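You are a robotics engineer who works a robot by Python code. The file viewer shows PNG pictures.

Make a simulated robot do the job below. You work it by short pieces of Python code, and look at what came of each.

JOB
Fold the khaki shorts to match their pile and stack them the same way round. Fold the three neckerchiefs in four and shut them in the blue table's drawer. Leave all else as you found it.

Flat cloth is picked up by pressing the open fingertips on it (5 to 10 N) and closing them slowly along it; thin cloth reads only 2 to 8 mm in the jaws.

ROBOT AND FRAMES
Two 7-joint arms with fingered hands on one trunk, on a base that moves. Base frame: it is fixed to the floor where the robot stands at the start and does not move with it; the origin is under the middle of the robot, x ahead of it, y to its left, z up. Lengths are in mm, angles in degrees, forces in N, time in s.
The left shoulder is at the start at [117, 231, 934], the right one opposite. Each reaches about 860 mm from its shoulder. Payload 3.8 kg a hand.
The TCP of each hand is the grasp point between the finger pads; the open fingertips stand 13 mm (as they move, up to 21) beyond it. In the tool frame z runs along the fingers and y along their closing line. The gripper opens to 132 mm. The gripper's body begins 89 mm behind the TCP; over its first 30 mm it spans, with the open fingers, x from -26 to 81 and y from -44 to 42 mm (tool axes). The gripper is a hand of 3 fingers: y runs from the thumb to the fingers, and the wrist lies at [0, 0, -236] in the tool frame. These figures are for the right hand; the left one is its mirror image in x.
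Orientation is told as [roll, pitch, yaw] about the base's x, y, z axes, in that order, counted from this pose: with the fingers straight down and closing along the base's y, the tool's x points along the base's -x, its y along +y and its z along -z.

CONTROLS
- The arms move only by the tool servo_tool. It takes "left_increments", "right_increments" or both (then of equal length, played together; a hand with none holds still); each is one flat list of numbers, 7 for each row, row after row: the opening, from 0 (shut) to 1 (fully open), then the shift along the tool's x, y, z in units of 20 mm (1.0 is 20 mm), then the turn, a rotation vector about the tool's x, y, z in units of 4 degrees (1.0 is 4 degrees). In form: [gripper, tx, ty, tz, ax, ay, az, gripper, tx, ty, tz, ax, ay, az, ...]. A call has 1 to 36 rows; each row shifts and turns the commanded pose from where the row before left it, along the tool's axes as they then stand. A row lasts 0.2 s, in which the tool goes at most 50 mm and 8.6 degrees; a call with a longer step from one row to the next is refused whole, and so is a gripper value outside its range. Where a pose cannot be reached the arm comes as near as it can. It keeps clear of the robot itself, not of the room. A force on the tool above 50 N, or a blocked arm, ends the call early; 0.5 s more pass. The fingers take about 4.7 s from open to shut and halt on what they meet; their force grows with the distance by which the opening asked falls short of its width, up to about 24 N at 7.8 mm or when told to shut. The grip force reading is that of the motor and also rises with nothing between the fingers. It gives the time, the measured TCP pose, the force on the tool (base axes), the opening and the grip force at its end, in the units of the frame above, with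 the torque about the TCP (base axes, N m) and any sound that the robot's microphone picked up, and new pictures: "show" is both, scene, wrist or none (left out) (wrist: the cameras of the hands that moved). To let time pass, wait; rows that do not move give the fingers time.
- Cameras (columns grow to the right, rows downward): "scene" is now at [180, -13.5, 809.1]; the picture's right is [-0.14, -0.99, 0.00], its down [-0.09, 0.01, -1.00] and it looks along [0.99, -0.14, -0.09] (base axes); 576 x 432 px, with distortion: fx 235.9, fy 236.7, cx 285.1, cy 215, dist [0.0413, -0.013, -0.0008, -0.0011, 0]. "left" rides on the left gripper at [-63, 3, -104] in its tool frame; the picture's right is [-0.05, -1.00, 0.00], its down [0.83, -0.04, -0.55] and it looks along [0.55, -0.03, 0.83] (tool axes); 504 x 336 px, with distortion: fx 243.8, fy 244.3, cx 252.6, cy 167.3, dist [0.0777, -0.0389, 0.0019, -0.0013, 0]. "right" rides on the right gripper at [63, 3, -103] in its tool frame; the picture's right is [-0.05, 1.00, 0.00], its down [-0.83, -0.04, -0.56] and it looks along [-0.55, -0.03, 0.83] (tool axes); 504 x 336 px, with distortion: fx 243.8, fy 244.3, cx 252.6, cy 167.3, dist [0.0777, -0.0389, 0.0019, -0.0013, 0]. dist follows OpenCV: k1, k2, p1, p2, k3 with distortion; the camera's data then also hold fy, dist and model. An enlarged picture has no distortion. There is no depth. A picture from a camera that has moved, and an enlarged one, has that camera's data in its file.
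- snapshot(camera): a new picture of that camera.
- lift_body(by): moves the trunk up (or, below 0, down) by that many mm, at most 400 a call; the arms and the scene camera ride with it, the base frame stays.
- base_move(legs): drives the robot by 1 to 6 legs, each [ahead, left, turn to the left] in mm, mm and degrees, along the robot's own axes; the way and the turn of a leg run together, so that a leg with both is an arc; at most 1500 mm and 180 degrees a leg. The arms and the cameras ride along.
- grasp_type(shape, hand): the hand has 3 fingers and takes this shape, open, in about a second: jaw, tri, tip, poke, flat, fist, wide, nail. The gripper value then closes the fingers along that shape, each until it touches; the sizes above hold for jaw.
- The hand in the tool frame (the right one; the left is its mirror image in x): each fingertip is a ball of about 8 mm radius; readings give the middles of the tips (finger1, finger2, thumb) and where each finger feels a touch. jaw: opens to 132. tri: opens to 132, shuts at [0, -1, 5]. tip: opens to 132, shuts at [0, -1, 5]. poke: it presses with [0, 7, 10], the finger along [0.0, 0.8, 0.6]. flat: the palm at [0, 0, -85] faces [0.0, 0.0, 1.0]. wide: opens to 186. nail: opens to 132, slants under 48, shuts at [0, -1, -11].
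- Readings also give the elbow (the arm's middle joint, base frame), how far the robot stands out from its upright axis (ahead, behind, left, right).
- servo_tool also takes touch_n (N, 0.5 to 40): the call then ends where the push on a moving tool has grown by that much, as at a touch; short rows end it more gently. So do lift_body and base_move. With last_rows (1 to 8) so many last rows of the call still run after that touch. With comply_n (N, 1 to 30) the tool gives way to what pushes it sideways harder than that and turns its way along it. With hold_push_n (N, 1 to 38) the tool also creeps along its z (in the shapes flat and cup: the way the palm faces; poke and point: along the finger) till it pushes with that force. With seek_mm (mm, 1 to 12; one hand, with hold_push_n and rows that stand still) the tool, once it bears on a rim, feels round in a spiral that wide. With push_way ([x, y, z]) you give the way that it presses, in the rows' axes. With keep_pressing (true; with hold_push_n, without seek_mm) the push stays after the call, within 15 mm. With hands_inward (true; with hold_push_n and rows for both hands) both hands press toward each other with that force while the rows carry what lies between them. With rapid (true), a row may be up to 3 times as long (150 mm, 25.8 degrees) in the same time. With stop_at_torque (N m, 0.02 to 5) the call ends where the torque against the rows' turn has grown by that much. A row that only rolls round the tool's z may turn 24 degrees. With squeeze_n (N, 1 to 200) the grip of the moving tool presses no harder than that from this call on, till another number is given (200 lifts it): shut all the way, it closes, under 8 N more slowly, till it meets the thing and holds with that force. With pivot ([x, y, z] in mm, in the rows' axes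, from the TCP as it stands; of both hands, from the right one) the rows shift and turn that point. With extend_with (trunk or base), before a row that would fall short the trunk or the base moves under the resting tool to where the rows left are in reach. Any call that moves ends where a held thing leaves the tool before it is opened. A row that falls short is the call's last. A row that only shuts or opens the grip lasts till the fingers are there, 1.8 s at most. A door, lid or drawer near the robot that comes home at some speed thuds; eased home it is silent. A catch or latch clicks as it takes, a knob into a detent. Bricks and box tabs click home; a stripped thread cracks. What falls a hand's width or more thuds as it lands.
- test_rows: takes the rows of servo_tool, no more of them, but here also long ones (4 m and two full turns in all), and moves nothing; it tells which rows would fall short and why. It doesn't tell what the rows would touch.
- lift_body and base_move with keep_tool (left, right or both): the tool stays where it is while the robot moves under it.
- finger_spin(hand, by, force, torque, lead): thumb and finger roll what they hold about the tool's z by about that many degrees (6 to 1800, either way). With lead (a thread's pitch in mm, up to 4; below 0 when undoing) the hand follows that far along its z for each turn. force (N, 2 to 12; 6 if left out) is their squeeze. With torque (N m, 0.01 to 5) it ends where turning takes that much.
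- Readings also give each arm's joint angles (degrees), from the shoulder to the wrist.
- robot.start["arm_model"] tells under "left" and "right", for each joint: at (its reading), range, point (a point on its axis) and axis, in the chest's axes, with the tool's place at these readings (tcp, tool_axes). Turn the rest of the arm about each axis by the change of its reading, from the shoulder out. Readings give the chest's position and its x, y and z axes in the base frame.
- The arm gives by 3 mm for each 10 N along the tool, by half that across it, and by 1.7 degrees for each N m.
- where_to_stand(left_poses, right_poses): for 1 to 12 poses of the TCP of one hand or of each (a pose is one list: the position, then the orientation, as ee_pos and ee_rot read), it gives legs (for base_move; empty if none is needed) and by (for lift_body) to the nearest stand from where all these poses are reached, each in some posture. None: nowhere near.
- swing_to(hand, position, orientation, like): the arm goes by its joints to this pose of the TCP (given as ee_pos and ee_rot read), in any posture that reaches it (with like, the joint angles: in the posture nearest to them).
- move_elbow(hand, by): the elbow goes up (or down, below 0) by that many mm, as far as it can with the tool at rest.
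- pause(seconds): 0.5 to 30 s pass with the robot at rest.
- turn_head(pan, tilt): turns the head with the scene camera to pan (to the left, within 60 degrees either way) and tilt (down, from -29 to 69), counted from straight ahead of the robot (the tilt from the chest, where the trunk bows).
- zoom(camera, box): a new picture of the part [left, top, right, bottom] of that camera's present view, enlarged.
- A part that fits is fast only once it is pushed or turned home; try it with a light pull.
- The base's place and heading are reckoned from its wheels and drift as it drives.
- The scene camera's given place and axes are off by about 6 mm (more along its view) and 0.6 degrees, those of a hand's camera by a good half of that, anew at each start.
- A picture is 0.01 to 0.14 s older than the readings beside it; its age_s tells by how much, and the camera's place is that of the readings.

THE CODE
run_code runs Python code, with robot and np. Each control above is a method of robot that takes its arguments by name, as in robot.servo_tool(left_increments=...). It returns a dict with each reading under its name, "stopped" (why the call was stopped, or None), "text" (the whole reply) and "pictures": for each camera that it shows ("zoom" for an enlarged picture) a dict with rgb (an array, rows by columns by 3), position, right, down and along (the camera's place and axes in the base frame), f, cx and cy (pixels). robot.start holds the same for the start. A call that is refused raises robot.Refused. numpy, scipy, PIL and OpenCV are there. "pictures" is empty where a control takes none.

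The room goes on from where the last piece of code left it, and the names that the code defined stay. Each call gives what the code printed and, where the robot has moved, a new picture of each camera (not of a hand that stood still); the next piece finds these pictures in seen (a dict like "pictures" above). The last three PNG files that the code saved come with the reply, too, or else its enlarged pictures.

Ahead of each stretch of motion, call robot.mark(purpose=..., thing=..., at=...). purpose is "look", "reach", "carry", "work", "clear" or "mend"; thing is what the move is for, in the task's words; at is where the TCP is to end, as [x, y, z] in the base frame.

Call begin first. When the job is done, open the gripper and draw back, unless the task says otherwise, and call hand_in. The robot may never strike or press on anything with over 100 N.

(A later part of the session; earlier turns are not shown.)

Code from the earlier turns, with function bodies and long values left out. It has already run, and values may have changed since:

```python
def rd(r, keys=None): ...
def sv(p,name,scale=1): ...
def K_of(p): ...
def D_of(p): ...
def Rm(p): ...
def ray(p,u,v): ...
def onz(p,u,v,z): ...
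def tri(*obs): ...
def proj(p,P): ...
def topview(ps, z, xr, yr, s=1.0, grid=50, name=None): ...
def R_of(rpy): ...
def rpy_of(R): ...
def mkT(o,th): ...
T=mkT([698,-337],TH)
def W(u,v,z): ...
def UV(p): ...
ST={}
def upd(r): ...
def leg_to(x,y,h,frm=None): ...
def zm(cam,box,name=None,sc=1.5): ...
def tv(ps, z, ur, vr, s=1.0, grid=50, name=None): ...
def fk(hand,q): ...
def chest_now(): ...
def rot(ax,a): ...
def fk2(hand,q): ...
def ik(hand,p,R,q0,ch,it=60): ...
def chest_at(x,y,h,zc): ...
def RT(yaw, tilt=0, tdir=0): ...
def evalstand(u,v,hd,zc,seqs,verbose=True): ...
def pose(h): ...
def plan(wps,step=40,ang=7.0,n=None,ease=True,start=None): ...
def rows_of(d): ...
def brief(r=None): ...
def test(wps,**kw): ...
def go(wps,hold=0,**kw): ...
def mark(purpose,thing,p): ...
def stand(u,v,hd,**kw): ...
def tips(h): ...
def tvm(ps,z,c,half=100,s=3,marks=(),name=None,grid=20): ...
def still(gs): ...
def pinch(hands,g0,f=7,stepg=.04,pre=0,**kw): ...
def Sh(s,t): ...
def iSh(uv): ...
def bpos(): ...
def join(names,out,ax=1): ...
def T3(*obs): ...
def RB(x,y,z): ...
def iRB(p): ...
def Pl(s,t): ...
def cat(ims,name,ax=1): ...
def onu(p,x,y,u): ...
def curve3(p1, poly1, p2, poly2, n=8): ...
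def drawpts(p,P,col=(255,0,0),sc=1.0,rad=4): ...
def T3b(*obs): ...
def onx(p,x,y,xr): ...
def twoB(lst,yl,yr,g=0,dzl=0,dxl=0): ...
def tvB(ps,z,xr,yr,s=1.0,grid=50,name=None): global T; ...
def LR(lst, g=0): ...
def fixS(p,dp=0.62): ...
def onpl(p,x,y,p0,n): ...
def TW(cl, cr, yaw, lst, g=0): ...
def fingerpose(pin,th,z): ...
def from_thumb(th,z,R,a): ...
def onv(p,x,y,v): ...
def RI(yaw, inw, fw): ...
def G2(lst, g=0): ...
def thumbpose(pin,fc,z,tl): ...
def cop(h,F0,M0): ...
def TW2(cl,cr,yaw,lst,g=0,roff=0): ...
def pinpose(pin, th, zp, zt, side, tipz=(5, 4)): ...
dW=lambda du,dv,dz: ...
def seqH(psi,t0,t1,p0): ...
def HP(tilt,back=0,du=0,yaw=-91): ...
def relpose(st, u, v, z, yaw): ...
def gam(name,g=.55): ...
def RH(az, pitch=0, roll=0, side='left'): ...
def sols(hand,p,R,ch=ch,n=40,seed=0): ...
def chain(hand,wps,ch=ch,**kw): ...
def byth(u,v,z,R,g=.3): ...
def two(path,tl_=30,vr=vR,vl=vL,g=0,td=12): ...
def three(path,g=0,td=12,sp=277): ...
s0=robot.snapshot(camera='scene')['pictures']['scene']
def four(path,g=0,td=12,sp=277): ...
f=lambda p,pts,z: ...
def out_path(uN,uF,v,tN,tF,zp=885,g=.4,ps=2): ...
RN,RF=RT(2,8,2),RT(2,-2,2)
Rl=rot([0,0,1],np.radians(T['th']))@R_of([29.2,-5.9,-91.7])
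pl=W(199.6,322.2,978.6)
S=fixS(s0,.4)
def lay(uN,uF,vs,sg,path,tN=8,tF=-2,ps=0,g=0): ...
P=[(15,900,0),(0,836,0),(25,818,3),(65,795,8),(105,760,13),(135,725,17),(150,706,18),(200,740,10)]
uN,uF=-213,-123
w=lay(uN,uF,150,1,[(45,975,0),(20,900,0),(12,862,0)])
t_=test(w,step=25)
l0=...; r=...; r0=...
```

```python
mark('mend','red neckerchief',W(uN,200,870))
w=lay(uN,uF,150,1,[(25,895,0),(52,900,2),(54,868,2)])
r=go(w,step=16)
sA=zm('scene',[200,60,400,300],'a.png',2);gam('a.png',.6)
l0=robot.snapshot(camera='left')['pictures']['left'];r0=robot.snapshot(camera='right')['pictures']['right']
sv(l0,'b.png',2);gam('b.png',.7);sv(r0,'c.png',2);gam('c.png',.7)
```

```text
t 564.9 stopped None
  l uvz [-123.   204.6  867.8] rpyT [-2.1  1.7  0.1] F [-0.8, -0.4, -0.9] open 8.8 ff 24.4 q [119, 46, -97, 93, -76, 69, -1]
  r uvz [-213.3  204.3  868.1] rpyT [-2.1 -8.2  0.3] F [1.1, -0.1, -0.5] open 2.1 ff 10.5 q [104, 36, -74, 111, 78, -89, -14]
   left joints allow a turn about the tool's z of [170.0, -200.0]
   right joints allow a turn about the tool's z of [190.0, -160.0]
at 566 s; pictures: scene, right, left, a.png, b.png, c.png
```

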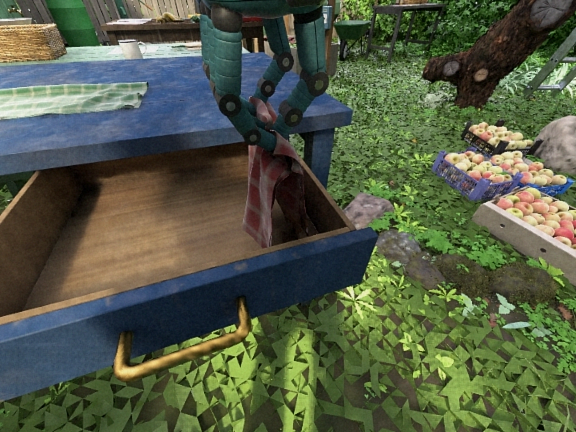

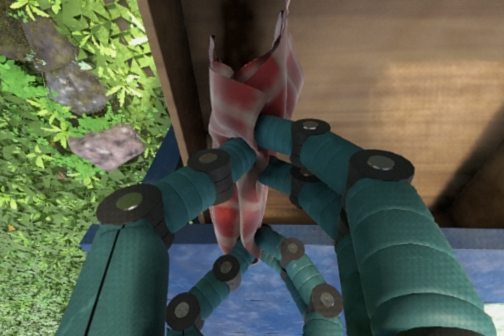

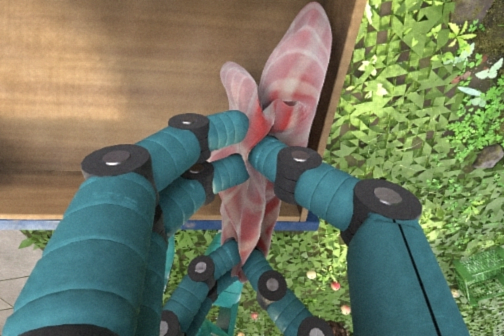

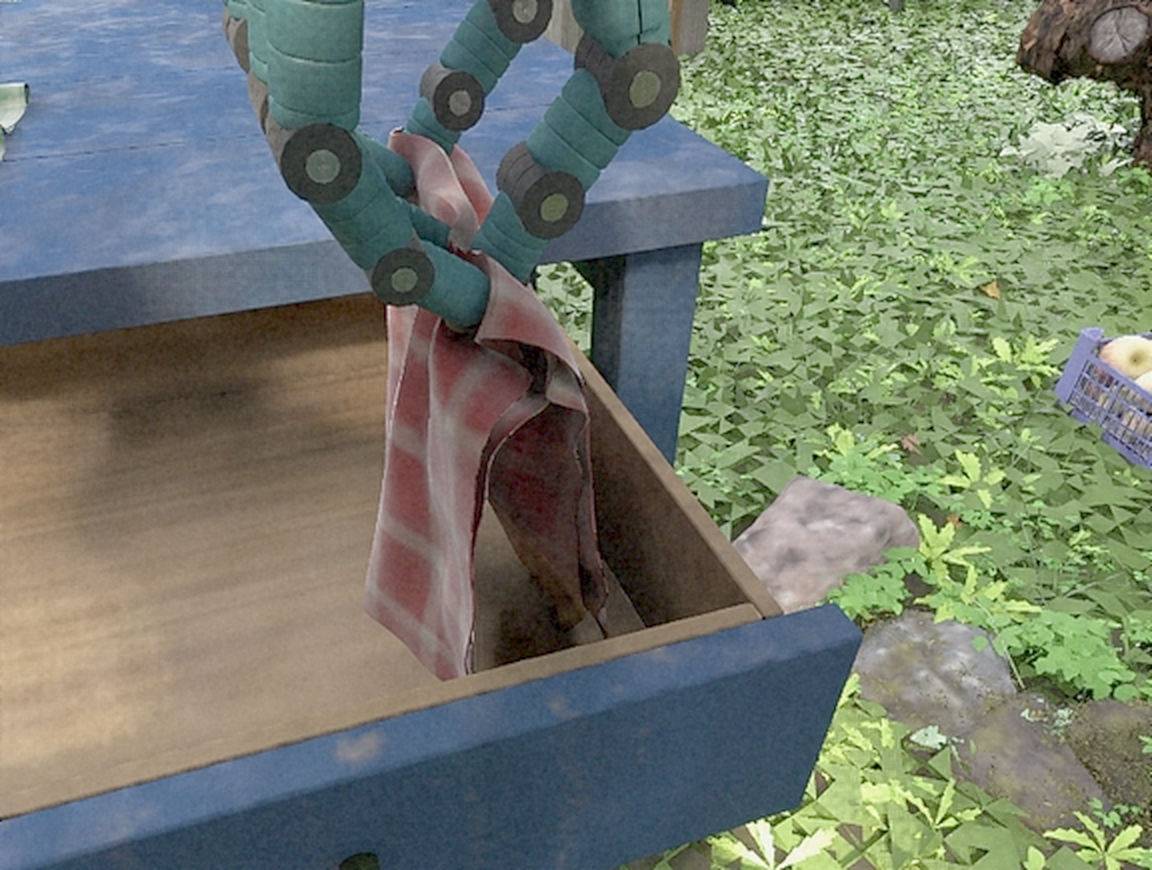

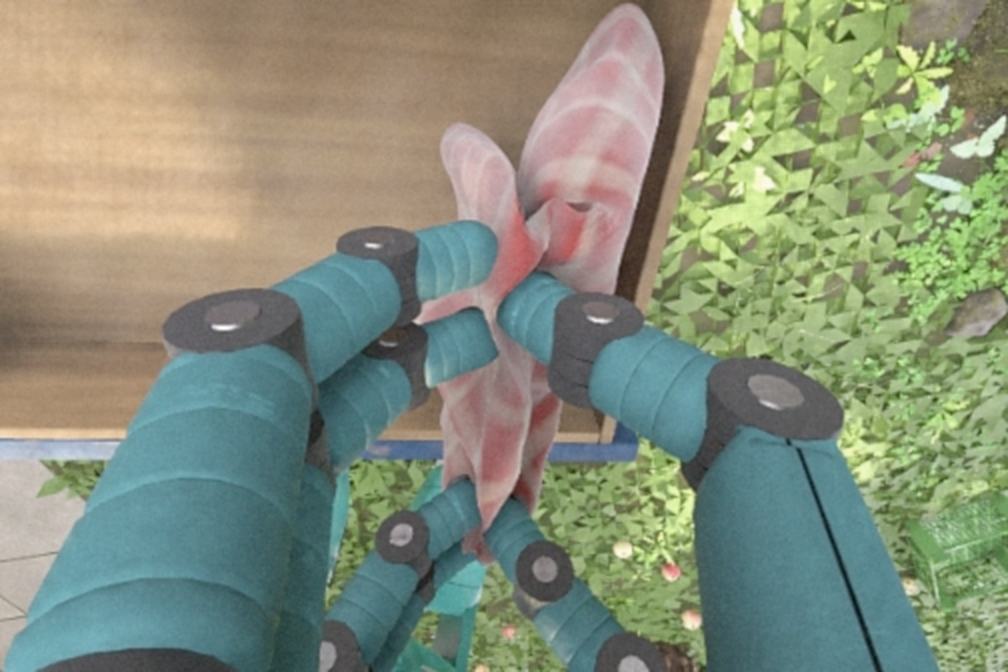

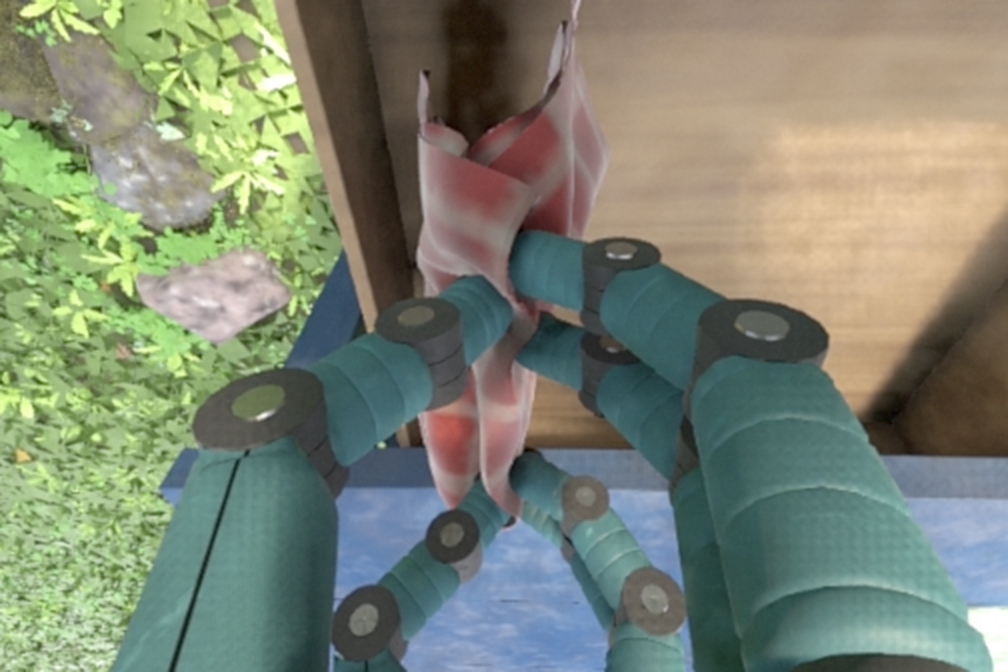

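```python
S=fixS(sA,.4)
print('bulge',T3((S,367/2,612/2),(r0,607/2,152/2)),T3((S,367/2,612/2),(l0,425/2,320/2)))
print('right half near corner',T3((S,603/2,630/2),(r0,425/2,72/2)))
print('tips check',proj(S,tips('right'))*2)
s1=robot.snapshot(camera='scene')['pictures']['scene'];S1=fixS(s1,.4)
print('left far',[UV(onz(l0,455/2,125/2,z)).tolist() for z in(700,715,730)],[(proj(S,[onz(l0,455/2,125/2,z)])*2).round().tolist() for z in(700,715,730)])
print('right far',[UV(onz(l0,630/2,5/2,z)).tolist() for z in(715,730,745)])
print('wall',UV(onz(l0,690/2,100/2,752)),UV(onz(l0,672/2,100/2,752)),'front',UV(onz(l0,400/2,432/2,752)),'floor/front',UV(onz(l0,100/2,345/2,674)))
```

```text
bulge (array([-197. ,  245.7,  723.8]), [4.1, 4.1]) (array([-212.9,  242. ,  736.3]), [1.7, 1.7])
right half near corner (array([-232.9,  162.9,  717.8]), [3.0, 3.0])
tips check [[444.23075564 269.41834874]
 [418.89801197 222.62271418]
 [482.55883633 232.8519309 ]]
left far [[-116.5, 224.1, 700.0], [-113.2, 223.4, 715.0], [-109.8, 222.7, 730.0]] [[[372.0, 520.0]], [[368.0, 490.0]], [[364.0, 459.0]]]
right far [[-62.3, 148.0, 715.0], [-61.9, 151.7, 730.0], [-61.5, 155.4, 745.0]]
wall [-91.4 126.  752. ] [-91.7 133.3 752. ] front [-287.6  257.2  752. ] floor/front [-283.   474.6  674. ]
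at 566 s; pictures: none, as the robot has not moved
```

```python
uN,uF=-220,-130
mark('carry','red neckerchief',W(uN,345,708))
P=[(30,840,3),(30,826,4),(65,818,8),(105,803,12),(145,772,16),(175,738,18),(194,712,18)]
w=lay(uN,uF,150,1,P)
t_=test(w,step=18)
if 'every row' in t_['text']:
    r=go(w,step=18)
    sA=zm('scene',[120,100,380,300],'a.png',2);gam('a.png',.6)
    l0=robot.snapshot(camera='left')['pictures']['left'];r0=robot.snapshot(camera='right')['pictures']['right']
    sv(l0,'b.png',2);gam('b.png',.7);sv(r0,'c.png',2);gam('c.png',.7)
```

```text
16 rows: every row is in reach
left fingertips at the last pose, as now bent (base frame): [[674.0, 34.0, 704.0], [651.0, 38.0, 706.0], [659.0, 23.0, 713.0]]
right fingertips at the last pose, as now bent (base frame): [[564.0, 60.0, 705.0], [587.0, 55.0, 708.0], [572.0, 44.0, 712.0]]
t 569.8 stopped None
  l uvz [-130.2  344.4  711.3] rpyT [-17.9   1.9  -0.8] F [-0.9, -0.7, -0.2] open 8.6 ff 23.9 q [96, 68, -106, 109, -97, 36, -8]
  r uvz [-220.2  344.4  713.1] rpyT [-18.   -7.8   2.5] F [0.6, -0.3, -0.1] open 2.1 ff 11.2 q [99, -4, -91, 73, 65, -91, -9]
   left joints allow a turn about the tool's z of [160.0, -180.0]
   right joints allow a turn about the tool's z of [210.0, -160.0]
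at 570 s; pictures: scene, right, left, a.png, b.png, c.png
```

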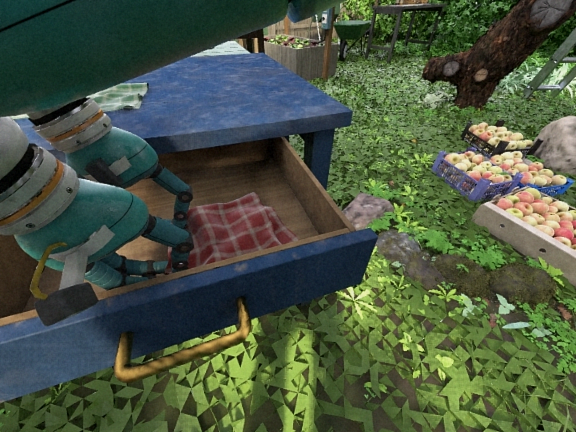

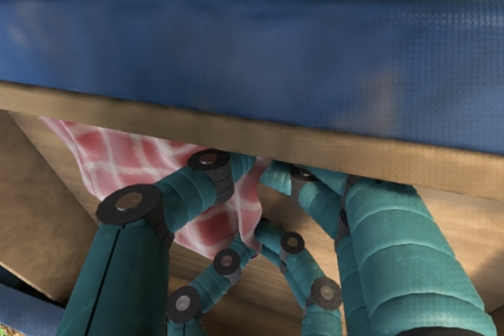

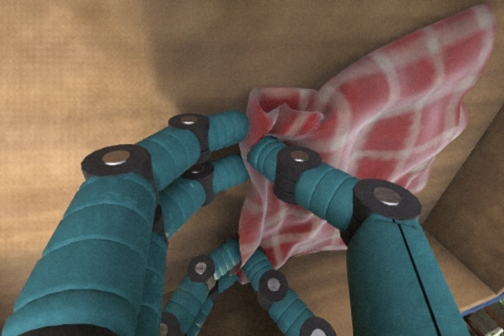

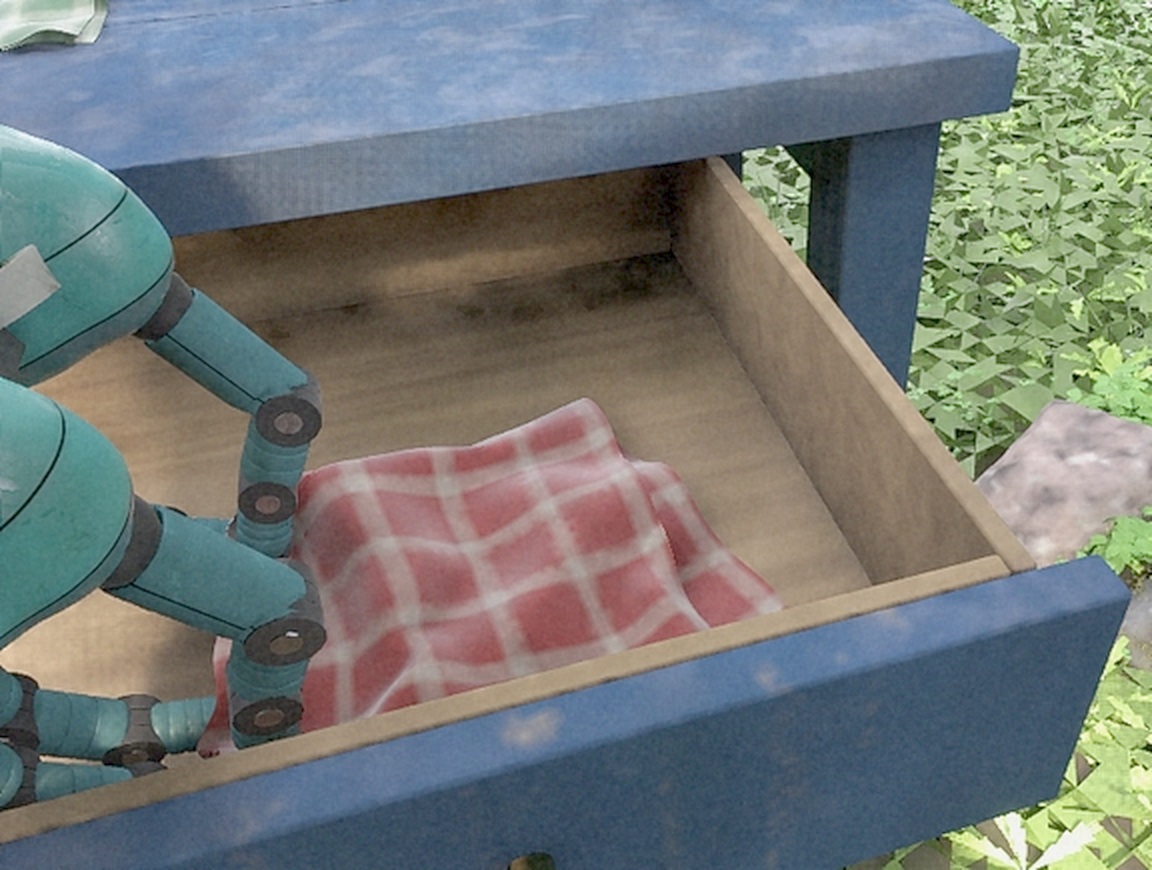

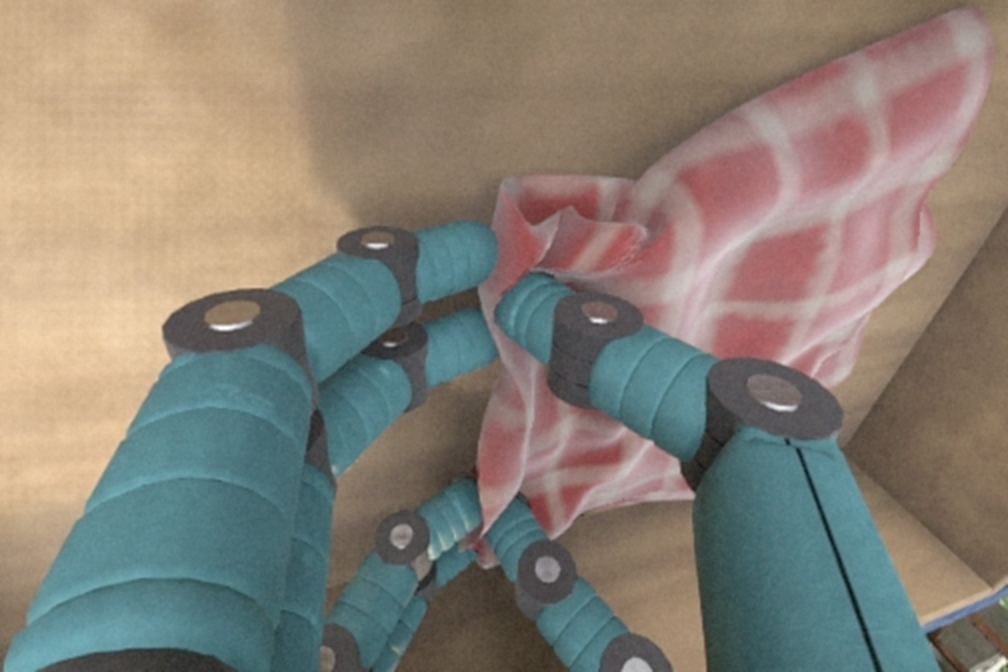

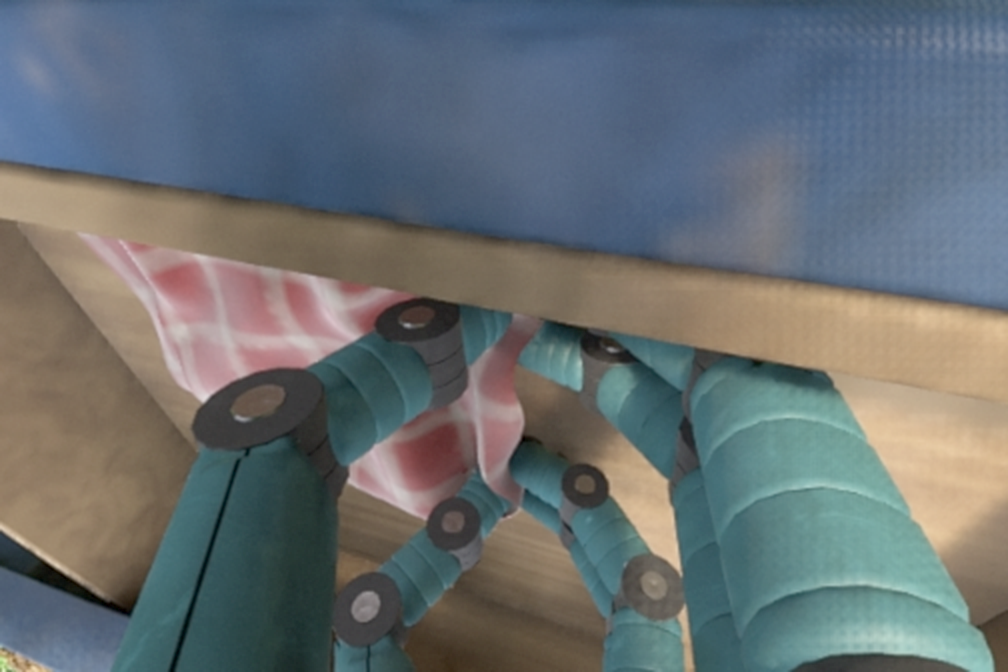

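```python
mark('clear','red neckerchief',W(uN,380,830))
w=lay(uN,uF,150,1,[(200,712,18)],g=.22)
r=go(w,n=3,hold=2)
w=lay(uN,uF,150,1,[(215,724,18),(232,765,12),(215,850,3)],g=.22)
r=go(w,step=22)
sA=zm('scene',[120,100,380,300],'a.png',2);gam('a.png',.6)
l0=robot.snapshot(camera='left')['pictures']['left'];r0=robot.snapshot(camera='right')['pictures']['right']
sv(l0,'b.png',2);gam('b.png',.7);sv(r0,'c.png',2);gam('c.png',.7)
```

```text
t 571.0 stopped None
  l uvz [-129.3  349.7  712. ] rpyT [-17.8   2.   -0.7] F [-0.4, -0.5, -0.3] open 29.0 ff 0.1 q [96, 69, -106, 110, -96, 36, -8]
  r uvz [-219.8  350.1  711.1] rpyT [-18.4  -7.5   2.5] F [0.8, -0.4, 0.3] open 29.1 ff 0.0 q [99, -6, -91, 71, 65, -91, -10]
   left_mean force [-0.32, -0.41, -0.44]
   right_mean force [0.8, -0.42, 0.29]
   right_touch [[14.9, 21.0, 14.0], None, None]
   left joints allow a turn about the tool's z of [160.0, -180.0]
   right joints allow a turn about the tool's z of [210.0, -160.0]
t 573.7 stopped None
  l uvz [-129.6  365.8  849.5] rpyT [-3.4  1.9  0.3] F [-0.8, -0.2, -0.3] open 29.1 ff 0.2 q [115, 73, -102, 117, -83, 63, -5]
  r uvz [-220.4  364.8  850.5] rpyT [-2.9 -8.   0.5] F [0.0, -0.1, -0.7] open 28.8 ff 0.1 q [106, 8, -74, 92, 73, -94, -6]
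   left joints allow a turn about the tool's z of [160.0, -180.0]
   right joints allow a turn about the tool's z of [190.0, -170.0]
at 574 s; pictures: scene, right, left, a.png, b.png, c.png
```

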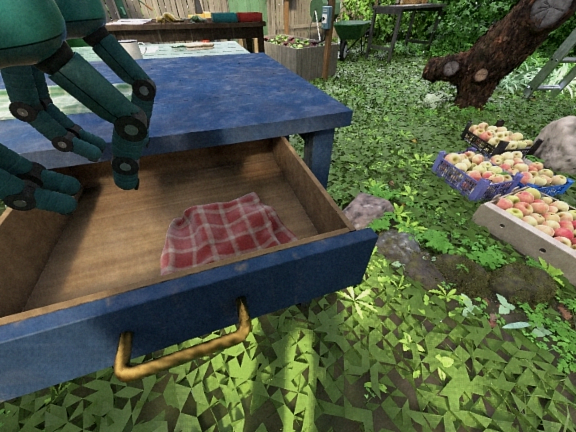

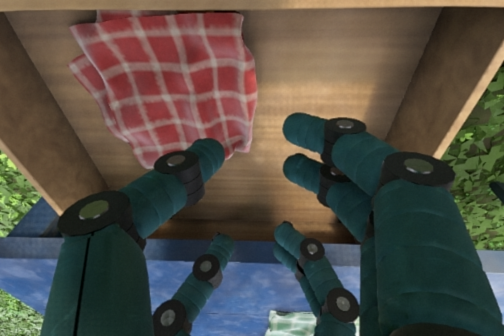

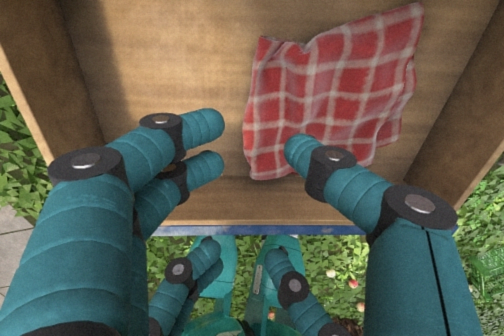

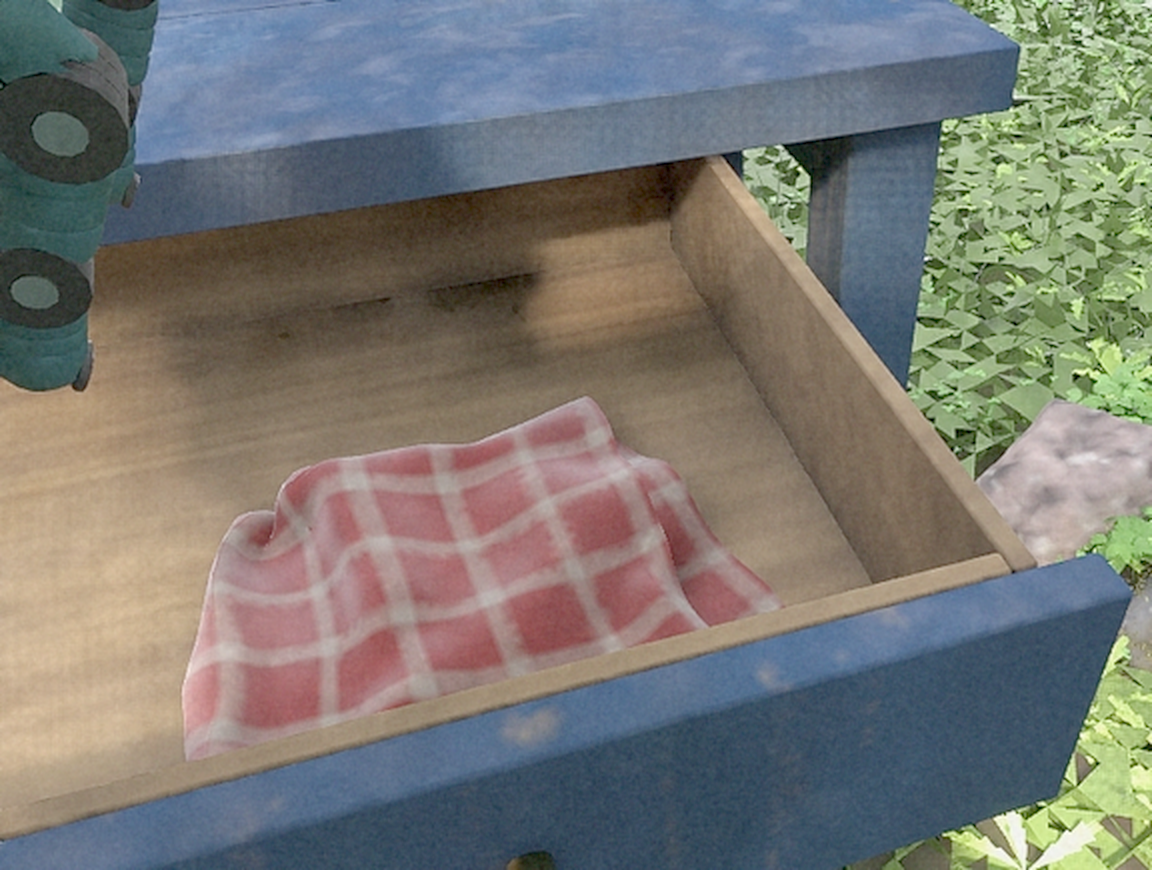

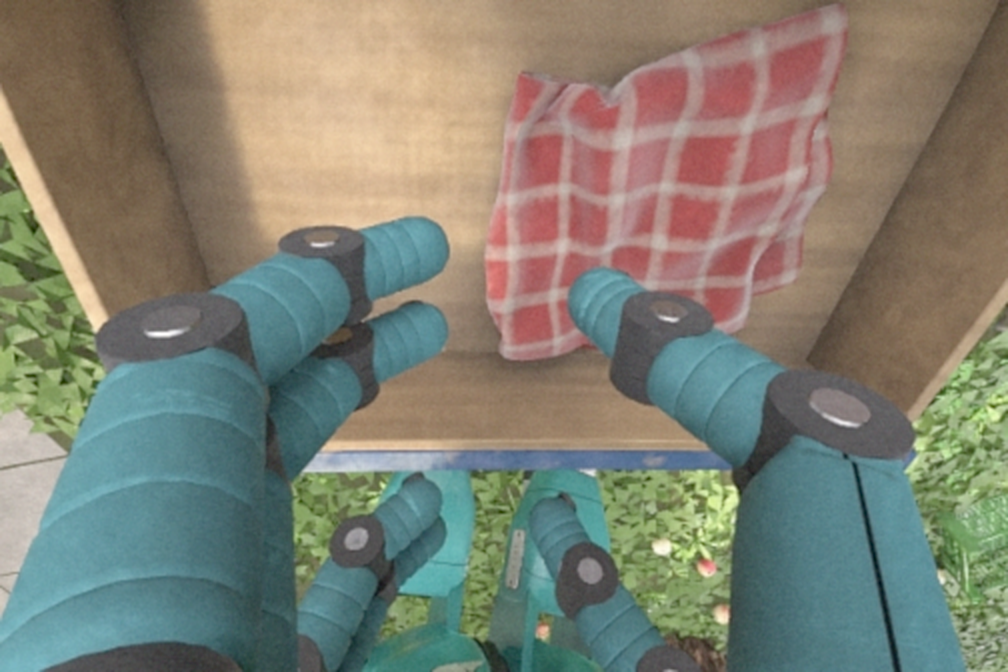

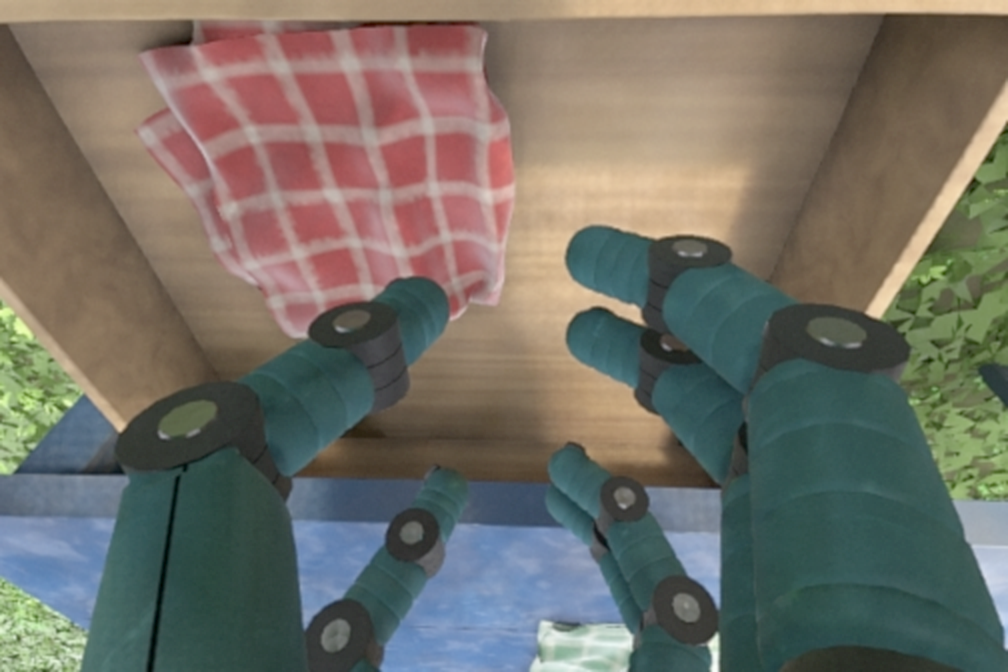

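```python
tv([l0],685,(-310,0),(110,560),s=2.4,grid=20,name='a.png');gam('a.png',.7)
tv([r0],685,(-310,0),(110,560),s=2.4,grid=20,name='b.png');gam('b.png',.7)
print('floor corners L',f(l0,[(808,360),(1000,20),(125,10),(205,280),(440,352)],674),'R',f(r0,[(15,30),(215,375),(883,20),(775,275)],674))
print('corners',[T3((l0,a/2,b_/2),(r0,c/2,d/2)) for a,b_,c,d in [(520,72,498,305),(503,357,485,28),(797,280,136,128),(742,325,141,54)]])
```

```text
floor corners L [[-280.0, 120.0], [-65.0, 114.0], [-86.0, 528.0], [-223.0, 534.0], [-277.0, 393.0]] R [[-257.0, 123.0], [-16.0, 112.0], [-244.0, 530.0], [-106.0, 526.0]]
corners [(array([-97.3, 349.4, 689.9]), [1.6, 1.6]), (array([-255.6,  352.1,  706.3]), [1.0, 1.0]), (array([-210.6,  159.9,  678. ]), [0.4, 0.4]), (array([-245.6,  184.5,  680.2]), [0.2, 0.2])]
at 574 s; pictures: a.png, b.png
```

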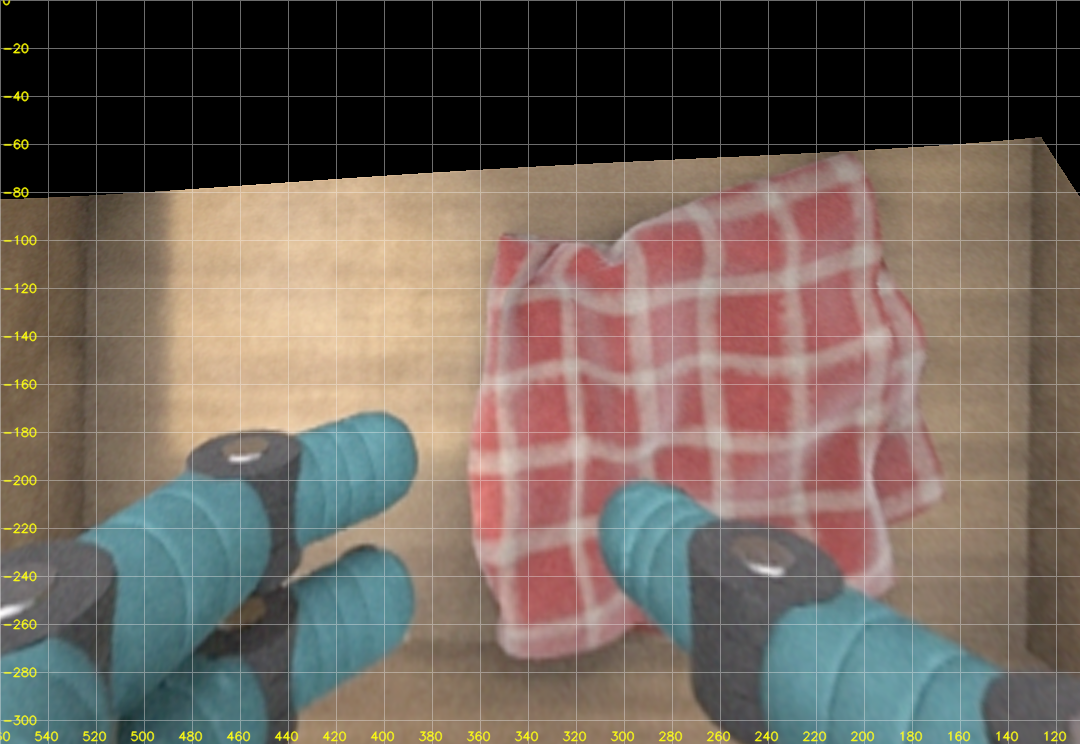

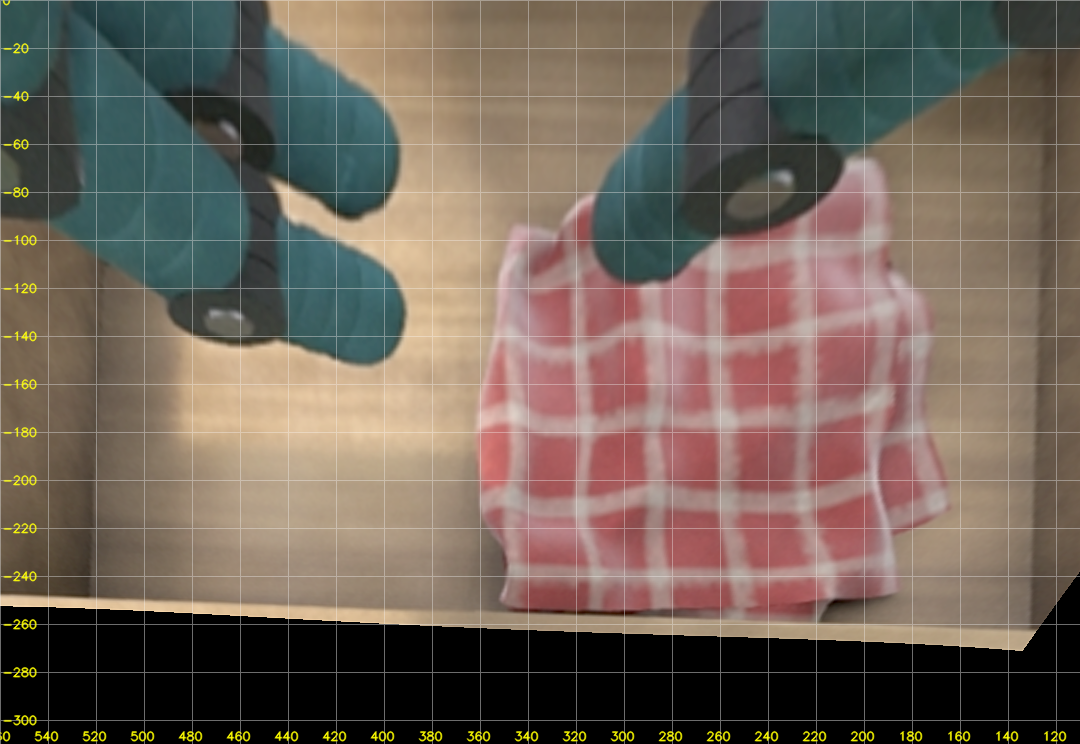

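```python
sA=zm('scene',[140,185,260,285],'a.png',1.8);gam('a.png',.5)
lA=zm('left',[215,0,440,200],'b.png',2);gam('b.png',.7)
rA=zm('right',[55,0,290,180],'c.png',2);gam('c.png',.7)
```

```text
at 574 s; pictures: a.png, b.png, c.png
```

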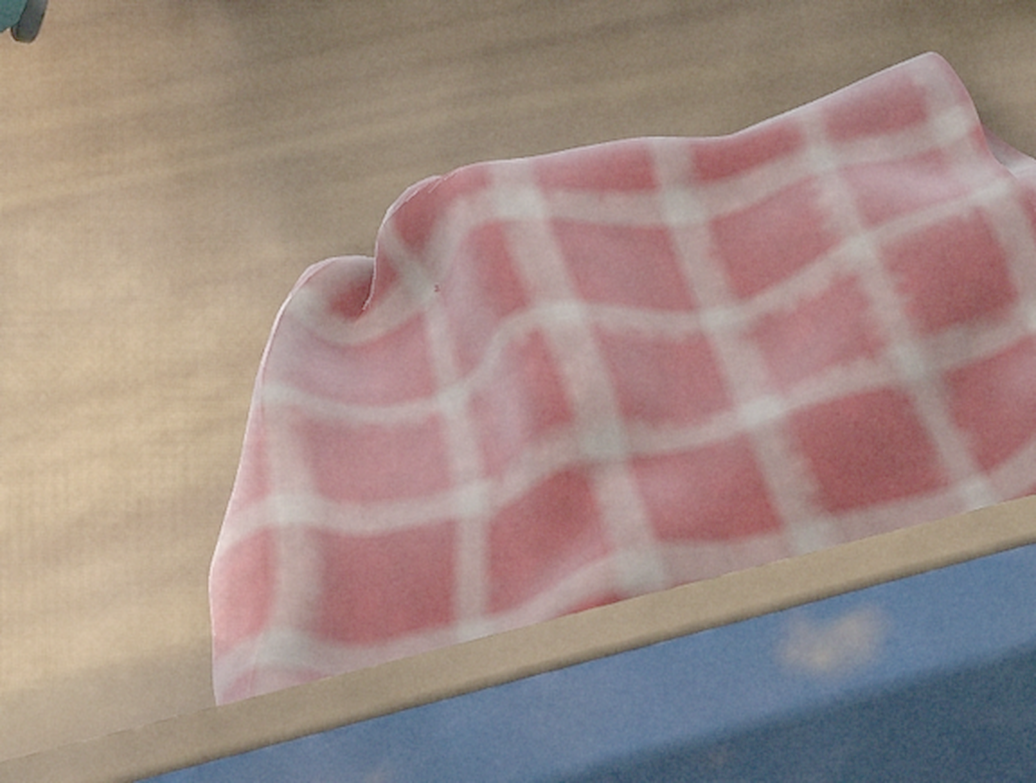

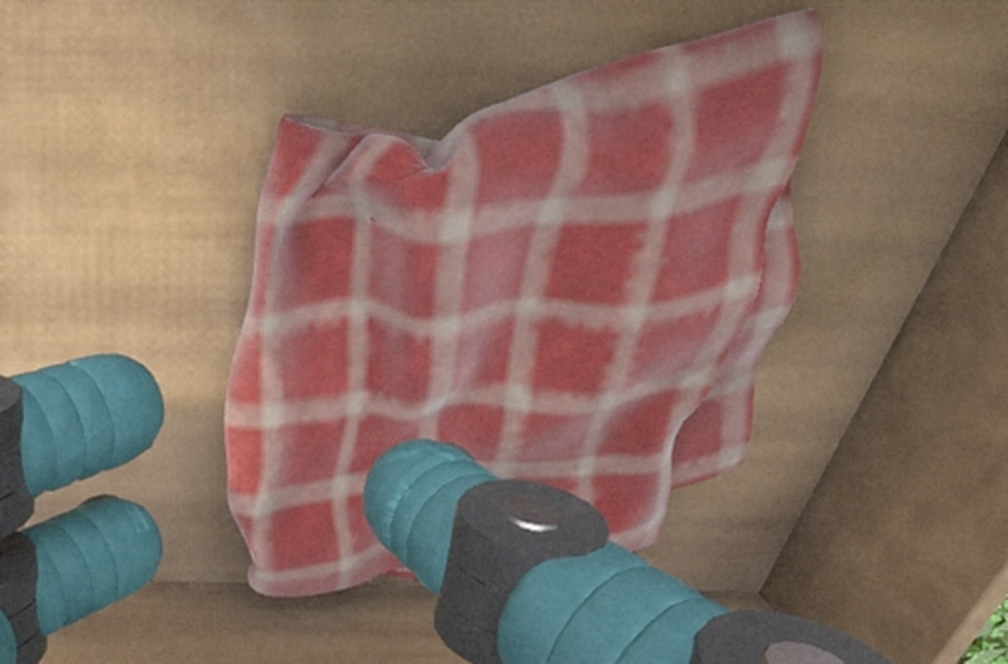

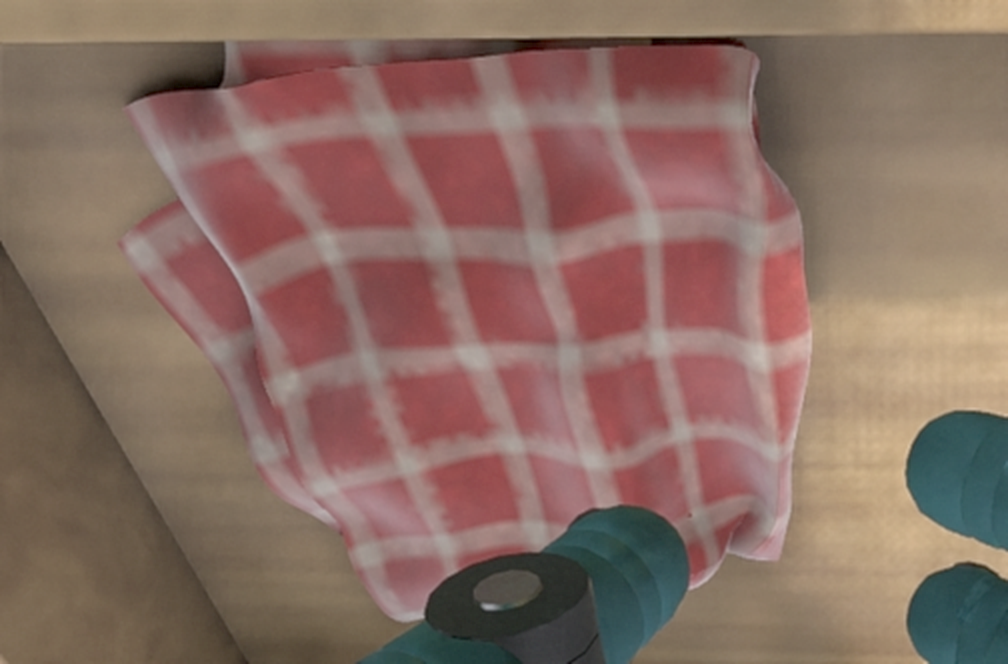

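```python
pairs={'6th':[((258,582),(742,118)),((262,497),(752,238)),((263,413),(762,355)),((268,323),(772,450)),((283,208),(765,520))],
'7th':[((345,572),(615,113)),((348,487),(648,225)),((355,403),(657,343)),((358,311),(683,433)),((362,213),(700,517))],
'8th':[((430,410),(570,360)),((445,330),(595,468))],
'9th':[((518,395),(472,355)),((528,308),(512,447)),((552,213),(530,532))],
'10th':[((590,468),(325,245)),((605,402),(368,360)),((630,318),(408,465)),((668,200),(440,548))]}
for k,v in pairs.items():
    print(k,[(T3((lA,a[0]/2,a[1]/2),(rA,b_[0]/2,b_[1]/2))[0].round(0).tolist(),T3((lA,a[0]/2,a[1]/2),(rA,b_[0]/2,b_[1]/2))[1][0]) for a,b_ in v])
print('edge',T3((lA,225/2,417/2),(rA,811/2,345/2)),T3((lA,233/2,497/2),(rA,800/2,228/2)),T3((lA,283/2,116/2),(rA,779/2,560/2)))
print('bottom half end',UV(onz(rA,225/2,45/2,678)),UV(onz(rA,365/2,45/2,680)))
```

```text
6th [([-244.0, 350.0, 716.0], 0.7), ([-214.0, 350.0, 706.0], 1.1), ([-182.0, 351.0, 706.0], 1.8), ([-152.0, 351.0, 706.0], 1.6), ([-120.0, 348.0, 698.0], 2.6)]
7th [([-244.0, 319.0, 708.0], 0.5), ([-215.0, 320.0, 696.0], 0.8), ([-182.0, 319.0, 696.0], 1.3), ([-151.0, 322.0, 694.0], 1.0), ([-121.0, 325.0, 696.0], 1.6)]
8th [([-181.0, 295.0, 703.0], 1.3), ([-150.0, 298.0, 711.0], 1.3)]
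9th [([-179.0, 262.0, 693.0], 1.0), ([-148.0, 267.0, 694.0], 1.2), ([-118.0, 268.0, 699.0], 2.2)]
10th [([-210.0, 226.0, 687.0], 0.1), ([-179.0, 232.0, 696.0], 1.2), ([-147.0, 236.0, 702.0], 1.5), ([-113.0, 235.0, 700.0], 1.6)]
edge (array([-184.3,  363.7,  705. ]), [1.1, 1.1]) (array([-215.5,  360.9,  704.1]), [0.1, 0.1]) (array([-97.5, 349.5, 690.3]), [1.7, 1.7])
bottom half end [-257.4  214.7  678. ] [-256.1  252.   680. ]
at 574 s; pictures: none, as the robot has not moved
```

```python
uN,uF=-221,-133
def lay2(path,sg=1,g=0,tN=6,tF=-3.5,dF=0):
    def Rr(t,ln): return rot(dW(1,0,0),np.radians(-ln))@RT(0,t,0)
    return {'left':[(W(uF,v+dF,z),Rr(tF,ln),g) for v,z,ln in path],'right':[(W(uN,v,z),Rr(tN,ln),g) for v,z,ln in path]}
w=lay2([(372,770,16),(366,718,24),(355,701,25)],g=.25,dF=-4)
t_=test(w,step=22)
t2=test(lay2([(372,770,16),(355,701,25),(380,780,10),(440,850,0),(470,830,-3),(400,800,-12),(330,740,-20),(280,705,-25),(230,700,-25)]),step=30)
if 'every row' in t_['text']:
    mark('mend','red neckerchief',W(uN,342,701))
    r=go(w,step=20,touch_n=6)
    sA=zm('scene',[90,150,330,320],'a.png',2);gam('a.png',.55)
    l0=robot.snapshot(camera='left')['pictures']['left'];r0=robot.snapshot(camera='right')['pictures']['right']
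    sv(l0,'b.png',2);gam('b.png',.7);sv(r0,'c.png',2);gam('c.png',.7)
    for h in('left','right'): print(h,[UV(t).tolist() for t in tips(h)])
```

```text
8 rows: every row is in reach
left fingertips at the last pose, as now bent (base frame): [[674.0, 51.0, 687.0], [651.0, 58.0, 688.0], [652.0, 14.0, 708.0]]
right fingertips at the last pose, as now bent (base frame): [[569.0, 83.0, 686.0], [593.0, 78.0, 687.0], [570.0, 40.0, 707.0]]
23 rows: every row is in reach
left fingertips at the last pose, as now bent (base frame): [[644.0, -61.0, 705.0], [621.0, -55.0, 706.0], [621.0, -99.0, 687.0]]
right fingertips at the last pose, as now bent (base frame): [[538.0, -33.0, 703.0], [561.0, -39.0, 706.0], [539.0, -77.0, 686.0]]
t 580.3 stopped stopped in row 9 (left hand): the force on the tool changed by as much as was asked; the commanded pose now lies on the row's line, as far along as the tool got
  l uvz [-133.8  357.9  712.8] rpyT [-24.3   3.2  -1.6] F [-0.2, -0.7, 2.4] open 32.8 ff 0.0 q [93, 73, -105, 110, -90, 29, -19]
  r uvz [-220.7  362.8  712. ] rpyT [-24.3  -5.4   2.5] F [0.7, -0.7, 1.1] open 33.0 ff 0.0 q [101, -14, -92, 59, 68, -95, -14]
   left_touch [[-16.1, 22.6, 13.2], [7.0, 23.9, 14.7], None]
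   right_touch [[16.1, 21.9, 14.3], None, None]
   left joints allow a turn about the tool's z of [150.0, -190.0]
   right joints allow a turn about the tool's z of [200.0, -160.0]
   stopped in row 9 (left hand) the force on the tool changed by as much as was asked; the commanded pose now lies on the row's line, as far along as the tool got
left [[-122.2, 377.1, 698.4], [-146.3, 378.3, 699.6], [-134.4, 333.0, 719.6]]
right [[-232.0, 381.9, 696.5], [-207.5, 382.4, 698.8], [-220.6, 338.2, 718.4]]
at 580 s; pictures: scene, right, left, a.png, b.png, c.png
```

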